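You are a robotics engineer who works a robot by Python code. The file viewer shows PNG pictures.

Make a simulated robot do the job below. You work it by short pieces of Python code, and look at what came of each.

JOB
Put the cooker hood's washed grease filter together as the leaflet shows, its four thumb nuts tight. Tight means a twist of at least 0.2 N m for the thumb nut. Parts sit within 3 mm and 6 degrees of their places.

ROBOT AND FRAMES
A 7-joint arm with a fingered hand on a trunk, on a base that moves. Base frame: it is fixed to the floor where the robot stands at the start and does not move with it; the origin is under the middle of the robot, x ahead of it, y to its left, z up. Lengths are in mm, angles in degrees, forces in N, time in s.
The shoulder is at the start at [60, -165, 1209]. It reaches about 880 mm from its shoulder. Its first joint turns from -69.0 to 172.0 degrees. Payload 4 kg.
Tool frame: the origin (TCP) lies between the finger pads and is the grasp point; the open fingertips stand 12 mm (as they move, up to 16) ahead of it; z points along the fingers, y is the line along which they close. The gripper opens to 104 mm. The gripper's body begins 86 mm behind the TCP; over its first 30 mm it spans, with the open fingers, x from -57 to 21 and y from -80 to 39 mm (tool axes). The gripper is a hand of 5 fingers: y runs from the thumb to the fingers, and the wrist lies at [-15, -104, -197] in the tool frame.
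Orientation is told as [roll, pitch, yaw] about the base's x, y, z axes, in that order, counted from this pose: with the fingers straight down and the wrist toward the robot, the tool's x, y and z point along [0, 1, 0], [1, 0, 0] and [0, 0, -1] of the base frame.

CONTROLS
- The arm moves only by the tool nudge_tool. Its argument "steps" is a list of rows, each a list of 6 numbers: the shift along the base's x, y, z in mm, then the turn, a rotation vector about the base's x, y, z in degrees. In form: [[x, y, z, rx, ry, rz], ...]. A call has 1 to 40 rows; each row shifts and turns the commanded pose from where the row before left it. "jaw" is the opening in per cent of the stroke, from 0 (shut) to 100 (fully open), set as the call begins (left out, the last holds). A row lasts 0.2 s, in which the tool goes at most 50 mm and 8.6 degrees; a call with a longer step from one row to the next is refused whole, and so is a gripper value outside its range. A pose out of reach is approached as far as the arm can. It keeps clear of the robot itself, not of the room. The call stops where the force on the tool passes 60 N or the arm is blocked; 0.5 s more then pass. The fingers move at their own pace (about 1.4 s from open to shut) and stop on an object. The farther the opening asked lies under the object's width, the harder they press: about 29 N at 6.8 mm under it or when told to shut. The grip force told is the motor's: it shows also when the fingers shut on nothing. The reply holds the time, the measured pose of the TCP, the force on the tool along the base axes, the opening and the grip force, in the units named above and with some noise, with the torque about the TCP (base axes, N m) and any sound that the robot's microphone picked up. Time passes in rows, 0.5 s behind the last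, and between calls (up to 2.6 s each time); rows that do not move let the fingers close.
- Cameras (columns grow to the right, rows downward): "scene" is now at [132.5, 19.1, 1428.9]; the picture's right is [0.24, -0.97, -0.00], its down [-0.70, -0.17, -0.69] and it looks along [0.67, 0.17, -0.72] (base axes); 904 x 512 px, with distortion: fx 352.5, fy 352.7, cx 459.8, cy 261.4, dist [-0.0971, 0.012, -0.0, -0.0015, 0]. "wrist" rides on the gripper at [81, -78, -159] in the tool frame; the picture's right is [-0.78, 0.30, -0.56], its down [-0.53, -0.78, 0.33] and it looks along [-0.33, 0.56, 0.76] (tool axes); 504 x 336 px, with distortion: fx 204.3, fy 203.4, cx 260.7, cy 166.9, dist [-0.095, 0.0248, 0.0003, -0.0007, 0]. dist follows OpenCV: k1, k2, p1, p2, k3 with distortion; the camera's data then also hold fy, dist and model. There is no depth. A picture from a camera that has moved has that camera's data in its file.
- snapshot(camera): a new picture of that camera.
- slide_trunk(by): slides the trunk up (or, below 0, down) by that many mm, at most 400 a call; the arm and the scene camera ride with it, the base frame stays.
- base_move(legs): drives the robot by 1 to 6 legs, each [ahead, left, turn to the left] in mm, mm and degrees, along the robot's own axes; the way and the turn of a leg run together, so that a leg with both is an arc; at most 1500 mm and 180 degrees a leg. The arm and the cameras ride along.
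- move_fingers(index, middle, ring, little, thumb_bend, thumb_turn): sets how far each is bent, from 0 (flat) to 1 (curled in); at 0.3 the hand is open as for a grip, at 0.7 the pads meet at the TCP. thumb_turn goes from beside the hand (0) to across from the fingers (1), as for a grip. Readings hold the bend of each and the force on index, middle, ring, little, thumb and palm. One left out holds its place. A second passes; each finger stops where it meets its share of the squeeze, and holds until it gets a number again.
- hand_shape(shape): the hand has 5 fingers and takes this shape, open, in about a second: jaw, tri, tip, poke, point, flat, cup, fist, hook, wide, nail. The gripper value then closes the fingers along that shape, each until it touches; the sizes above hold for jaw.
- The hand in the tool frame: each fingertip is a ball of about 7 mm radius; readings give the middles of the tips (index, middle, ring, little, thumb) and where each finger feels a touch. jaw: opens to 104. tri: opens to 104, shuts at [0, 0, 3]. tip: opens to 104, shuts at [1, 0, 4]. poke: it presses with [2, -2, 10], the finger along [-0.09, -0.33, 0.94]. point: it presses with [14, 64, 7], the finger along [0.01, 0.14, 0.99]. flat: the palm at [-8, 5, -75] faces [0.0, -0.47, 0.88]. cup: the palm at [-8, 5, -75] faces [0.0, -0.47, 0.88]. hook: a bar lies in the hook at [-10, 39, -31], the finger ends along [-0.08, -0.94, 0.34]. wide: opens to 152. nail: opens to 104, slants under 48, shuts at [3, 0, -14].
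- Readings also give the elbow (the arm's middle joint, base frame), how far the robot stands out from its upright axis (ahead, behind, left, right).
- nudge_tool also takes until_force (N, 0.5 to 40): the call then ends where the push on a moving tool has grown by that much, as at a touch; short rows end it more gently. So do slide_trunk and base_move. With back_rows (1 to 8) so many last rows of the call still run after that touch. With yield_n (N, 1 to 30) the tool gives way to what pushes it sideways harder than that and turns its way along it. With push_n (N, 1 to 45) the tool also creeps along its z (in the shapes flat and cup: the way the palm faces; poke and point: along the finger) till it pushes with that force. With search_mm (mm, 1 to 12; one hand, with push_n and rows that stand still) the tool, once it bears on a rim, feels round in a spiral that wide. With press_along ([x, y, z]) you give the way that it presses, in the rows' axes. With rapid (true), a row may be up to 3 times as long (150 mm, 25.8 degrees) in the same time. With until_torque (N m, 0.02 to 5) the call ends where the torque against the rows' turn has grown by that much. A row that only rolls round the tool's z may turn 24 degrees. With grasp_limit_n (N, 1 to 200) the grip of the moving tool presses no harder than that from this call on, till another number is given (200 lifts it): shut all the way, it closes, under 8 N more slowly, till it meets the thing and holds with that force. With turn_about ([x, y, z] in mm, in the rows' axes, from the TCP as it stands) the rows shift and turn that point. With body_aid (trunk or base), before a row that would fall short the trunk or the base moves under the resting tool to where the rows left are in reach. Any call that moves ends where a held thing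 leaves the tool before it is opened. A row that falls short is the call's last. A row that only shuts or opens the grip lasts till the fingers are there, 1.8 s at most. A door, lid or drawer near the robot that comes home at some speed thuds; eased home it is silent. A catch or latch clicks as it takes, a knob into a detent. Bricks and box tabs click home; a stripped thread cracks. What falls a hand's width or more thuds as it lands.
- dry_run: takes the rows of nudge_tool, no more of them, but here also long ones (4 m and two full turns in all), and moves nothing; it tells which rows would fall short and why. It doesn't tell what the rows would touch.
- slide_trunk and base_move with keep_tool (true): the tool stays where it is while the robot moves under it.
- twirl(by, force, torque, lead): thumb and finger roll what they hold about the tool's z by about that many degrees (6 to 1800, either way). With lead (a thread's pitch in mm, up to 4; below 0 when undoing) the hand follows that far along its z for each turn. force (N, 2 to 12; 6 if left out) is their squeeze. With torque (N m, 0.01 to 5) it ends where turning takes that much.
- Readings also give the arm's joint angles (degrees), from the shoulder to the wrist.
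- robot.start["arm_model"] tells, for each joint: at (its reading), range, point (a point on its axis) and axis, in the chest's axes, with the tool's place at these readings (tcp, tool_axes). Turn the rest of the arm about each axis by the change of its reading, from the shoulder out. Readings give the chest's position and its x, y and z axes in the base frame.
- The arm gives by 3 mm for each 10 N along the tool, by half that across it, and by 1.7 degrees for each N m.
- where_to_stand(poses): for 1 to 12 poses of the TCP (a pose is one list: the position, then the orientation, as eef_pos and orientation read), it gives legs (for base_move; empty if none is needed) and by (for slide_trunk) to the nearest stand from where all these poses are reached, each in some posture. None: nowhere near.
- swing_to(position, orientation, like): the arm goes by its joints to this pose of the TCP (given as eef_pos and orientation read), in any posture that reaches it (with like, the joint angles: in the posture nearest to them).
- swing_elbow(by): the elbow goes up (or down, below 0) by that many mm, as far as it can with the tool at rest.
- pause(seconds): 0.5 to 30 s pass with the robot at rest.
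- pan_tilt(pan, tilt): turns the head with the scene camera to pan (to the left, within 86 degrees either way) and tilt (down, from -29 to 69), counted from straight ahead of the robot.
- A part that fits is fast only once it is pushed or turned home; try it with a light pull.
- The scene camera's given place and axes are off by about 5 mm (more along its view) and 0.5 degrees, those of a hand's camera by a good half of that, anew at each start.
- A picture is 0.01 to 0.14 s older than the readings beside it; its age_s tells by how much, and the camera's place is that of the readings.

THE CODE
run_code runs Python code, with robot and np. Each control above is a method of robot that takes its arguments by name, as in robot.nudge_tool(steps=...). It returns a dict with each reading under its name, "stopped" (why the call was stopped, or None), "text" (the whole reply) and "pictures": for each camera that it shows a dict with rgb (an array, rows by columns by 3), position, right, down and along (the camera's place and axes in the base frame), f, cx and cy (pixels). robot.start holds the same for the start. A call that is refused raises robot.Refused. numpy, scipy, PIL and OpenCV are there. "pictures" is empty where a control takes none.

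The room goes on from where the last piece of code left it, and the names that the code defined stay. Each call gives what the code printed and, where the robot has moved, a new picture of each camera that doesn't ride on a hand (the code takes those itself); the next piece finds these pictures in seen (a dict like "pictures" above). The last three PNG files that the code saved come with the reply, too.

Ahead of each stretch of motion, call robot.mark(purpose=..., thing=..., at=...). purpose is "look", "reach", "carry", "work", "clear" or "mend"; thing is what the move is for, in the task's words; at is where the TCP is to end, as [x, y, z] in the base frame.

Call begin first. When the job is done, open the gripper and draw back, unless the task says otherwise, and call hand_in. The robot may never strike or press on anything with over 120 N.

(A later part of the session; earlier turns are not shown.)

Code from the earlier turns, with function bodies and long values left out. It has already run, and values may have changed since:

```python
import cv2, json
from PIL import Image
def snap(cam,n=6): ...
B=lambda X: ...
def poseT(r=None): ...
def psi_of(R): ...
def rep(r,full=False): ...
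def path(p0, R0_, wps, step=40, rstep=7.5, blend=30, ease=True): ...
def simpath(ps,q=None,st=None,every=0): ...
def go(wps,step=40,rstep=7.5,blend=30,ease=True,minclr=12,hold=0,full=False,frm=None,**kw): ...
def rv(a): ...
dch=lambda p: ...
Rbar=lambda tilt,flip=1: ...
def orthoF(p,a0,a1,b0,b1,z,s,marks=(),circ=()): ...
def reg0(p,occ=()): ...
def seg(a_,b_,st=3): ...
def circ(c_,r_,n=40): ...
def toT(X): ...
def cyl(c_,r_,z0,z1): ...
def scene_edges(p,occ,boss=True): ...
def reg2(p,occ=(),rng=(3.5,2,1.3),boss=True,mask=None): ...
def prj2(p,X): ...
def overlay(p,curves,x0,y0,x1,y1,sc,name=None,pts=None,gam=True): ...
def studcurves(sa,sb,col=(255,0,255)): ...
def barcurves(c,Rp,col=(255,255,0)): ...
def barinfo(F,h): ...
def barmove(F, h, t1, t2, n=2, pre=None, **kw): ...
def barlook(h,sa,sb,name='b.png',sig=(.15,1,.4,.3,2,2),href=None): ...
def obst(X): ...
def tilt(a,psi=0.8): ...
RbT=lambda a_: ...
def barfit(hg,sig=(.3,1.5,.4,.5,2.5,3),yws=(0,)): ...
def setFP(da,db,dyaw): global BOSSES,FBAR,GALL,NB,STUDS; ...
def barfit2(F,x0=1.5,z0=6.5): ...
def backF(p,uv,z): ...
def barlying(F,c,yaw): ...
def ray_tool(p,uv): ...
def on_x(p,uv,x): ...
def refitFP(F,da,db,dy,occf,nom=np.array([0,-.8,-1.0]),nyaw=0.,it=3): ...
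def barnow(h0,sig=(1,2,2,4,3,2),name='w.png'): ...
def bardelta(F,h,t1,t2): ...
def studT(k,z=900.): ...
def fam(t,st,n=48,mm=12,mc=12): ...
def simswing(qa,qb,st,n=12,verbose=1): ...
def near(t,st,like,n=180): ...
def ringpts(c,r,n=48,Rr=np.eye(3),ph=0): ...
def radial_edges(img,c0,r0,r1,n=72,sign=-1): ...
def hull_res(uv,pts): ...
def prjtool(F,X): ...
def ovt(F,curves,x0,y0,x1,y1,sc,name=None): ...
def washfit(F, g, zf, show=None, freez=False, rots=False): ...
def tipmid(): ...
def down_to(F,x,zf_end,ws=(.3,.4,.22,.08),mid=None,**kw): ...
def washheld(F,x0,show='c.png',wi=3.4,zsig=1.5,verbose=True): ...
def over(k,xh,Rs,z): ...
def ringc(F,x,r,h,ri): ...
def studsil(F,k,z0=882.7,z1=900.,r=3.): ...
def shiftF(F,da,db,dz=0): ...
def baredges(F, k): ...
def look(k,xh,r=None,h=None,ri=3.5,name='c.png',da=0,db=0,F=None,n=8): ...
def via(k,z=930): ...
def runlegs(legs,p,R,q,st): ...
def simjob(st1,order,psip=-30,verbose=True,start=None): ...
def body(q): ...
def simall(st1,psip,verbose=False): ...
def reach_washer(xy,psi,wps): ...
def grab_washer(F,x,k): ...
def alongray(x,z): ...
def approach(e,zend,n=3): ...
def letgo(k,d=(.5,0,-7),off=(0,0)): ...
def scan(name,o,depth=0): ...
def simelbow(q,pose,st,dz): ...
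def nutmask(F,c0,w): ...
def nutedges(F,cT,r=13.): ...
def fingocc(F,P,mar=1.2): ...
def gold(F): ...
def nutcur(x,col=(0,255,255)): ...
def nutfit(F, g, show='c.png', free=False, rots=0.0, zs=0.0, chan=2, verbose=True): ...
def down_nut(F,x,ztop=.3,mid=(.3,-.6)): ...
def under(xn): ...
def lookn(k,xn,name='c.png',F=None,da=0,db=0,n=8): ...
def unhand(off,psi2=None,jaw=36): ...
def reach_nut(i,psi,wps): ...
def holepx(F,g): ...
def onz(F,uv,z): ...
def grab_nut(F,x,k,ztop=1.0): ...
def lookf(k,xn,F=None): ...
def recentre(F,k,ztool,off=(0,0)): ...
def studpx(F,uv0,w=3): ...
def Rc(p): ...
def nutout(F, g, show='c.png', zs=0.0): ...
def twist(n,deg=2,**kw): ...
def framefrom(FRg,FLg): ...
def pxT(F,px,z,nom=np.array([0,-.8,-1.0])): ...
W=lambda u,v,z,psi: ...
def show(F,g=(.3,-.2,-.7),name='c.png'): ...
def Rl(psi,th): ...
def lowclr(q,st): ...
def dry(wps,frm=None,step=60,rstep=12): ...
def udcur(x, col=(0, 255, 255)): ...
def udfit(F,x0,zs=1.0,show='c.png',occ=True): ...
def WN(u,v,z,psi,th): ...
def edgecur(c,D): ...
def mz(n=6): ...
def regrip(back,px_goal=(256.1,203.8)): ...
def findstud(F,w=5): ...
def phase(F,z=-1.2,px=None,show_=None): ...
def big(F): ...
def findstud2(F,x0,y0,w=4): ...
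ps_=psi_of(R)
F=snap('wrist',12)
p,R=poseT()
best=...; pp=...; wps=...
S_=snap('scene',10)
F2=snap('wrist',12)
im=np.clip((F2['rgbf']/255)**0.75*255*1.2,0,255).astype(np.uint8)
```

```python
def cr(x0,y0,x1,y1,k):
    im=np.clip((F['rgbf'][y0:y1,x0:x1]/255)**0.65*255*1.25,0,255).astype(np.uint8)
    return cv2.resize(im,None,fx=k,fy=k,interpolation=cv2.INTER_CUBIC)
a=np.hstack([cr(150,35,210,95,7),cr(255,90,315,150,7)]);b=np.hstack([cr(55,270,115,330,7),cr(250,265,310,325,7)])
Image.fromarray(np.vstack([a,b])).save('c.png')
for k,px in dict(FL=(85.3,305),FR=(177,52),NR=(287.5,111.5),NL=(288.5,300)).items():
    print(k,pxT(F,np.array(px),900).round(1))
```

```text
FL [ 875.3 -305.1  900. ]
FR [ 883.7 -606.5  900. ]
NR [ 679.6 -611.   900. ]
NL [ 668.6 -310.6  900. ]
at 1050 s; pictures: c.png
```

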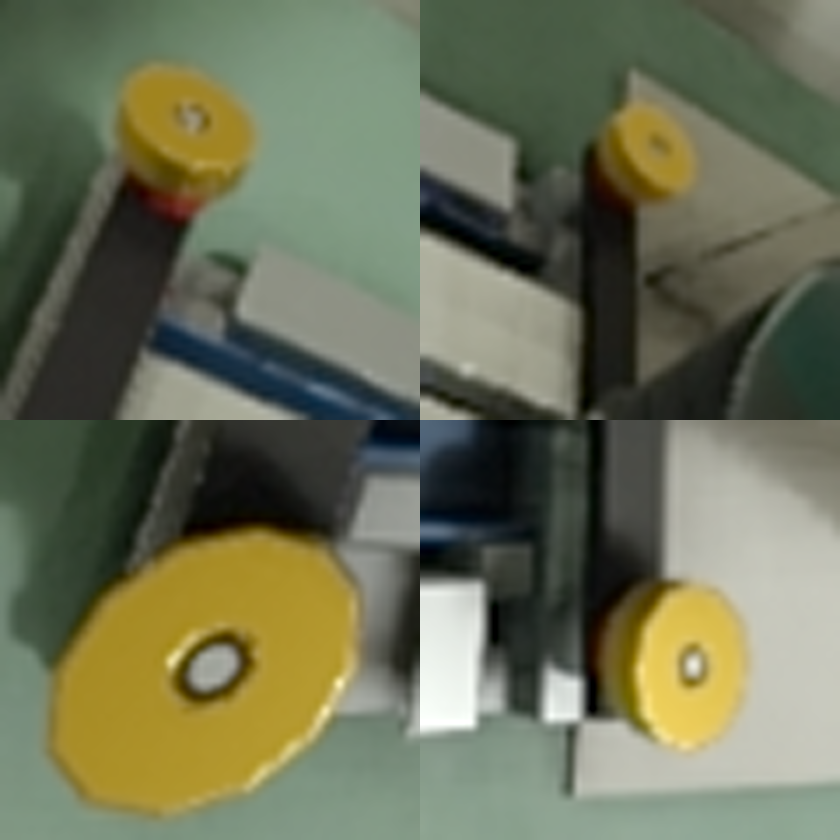

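Request:
hand_in()

```text
Handed in.
```

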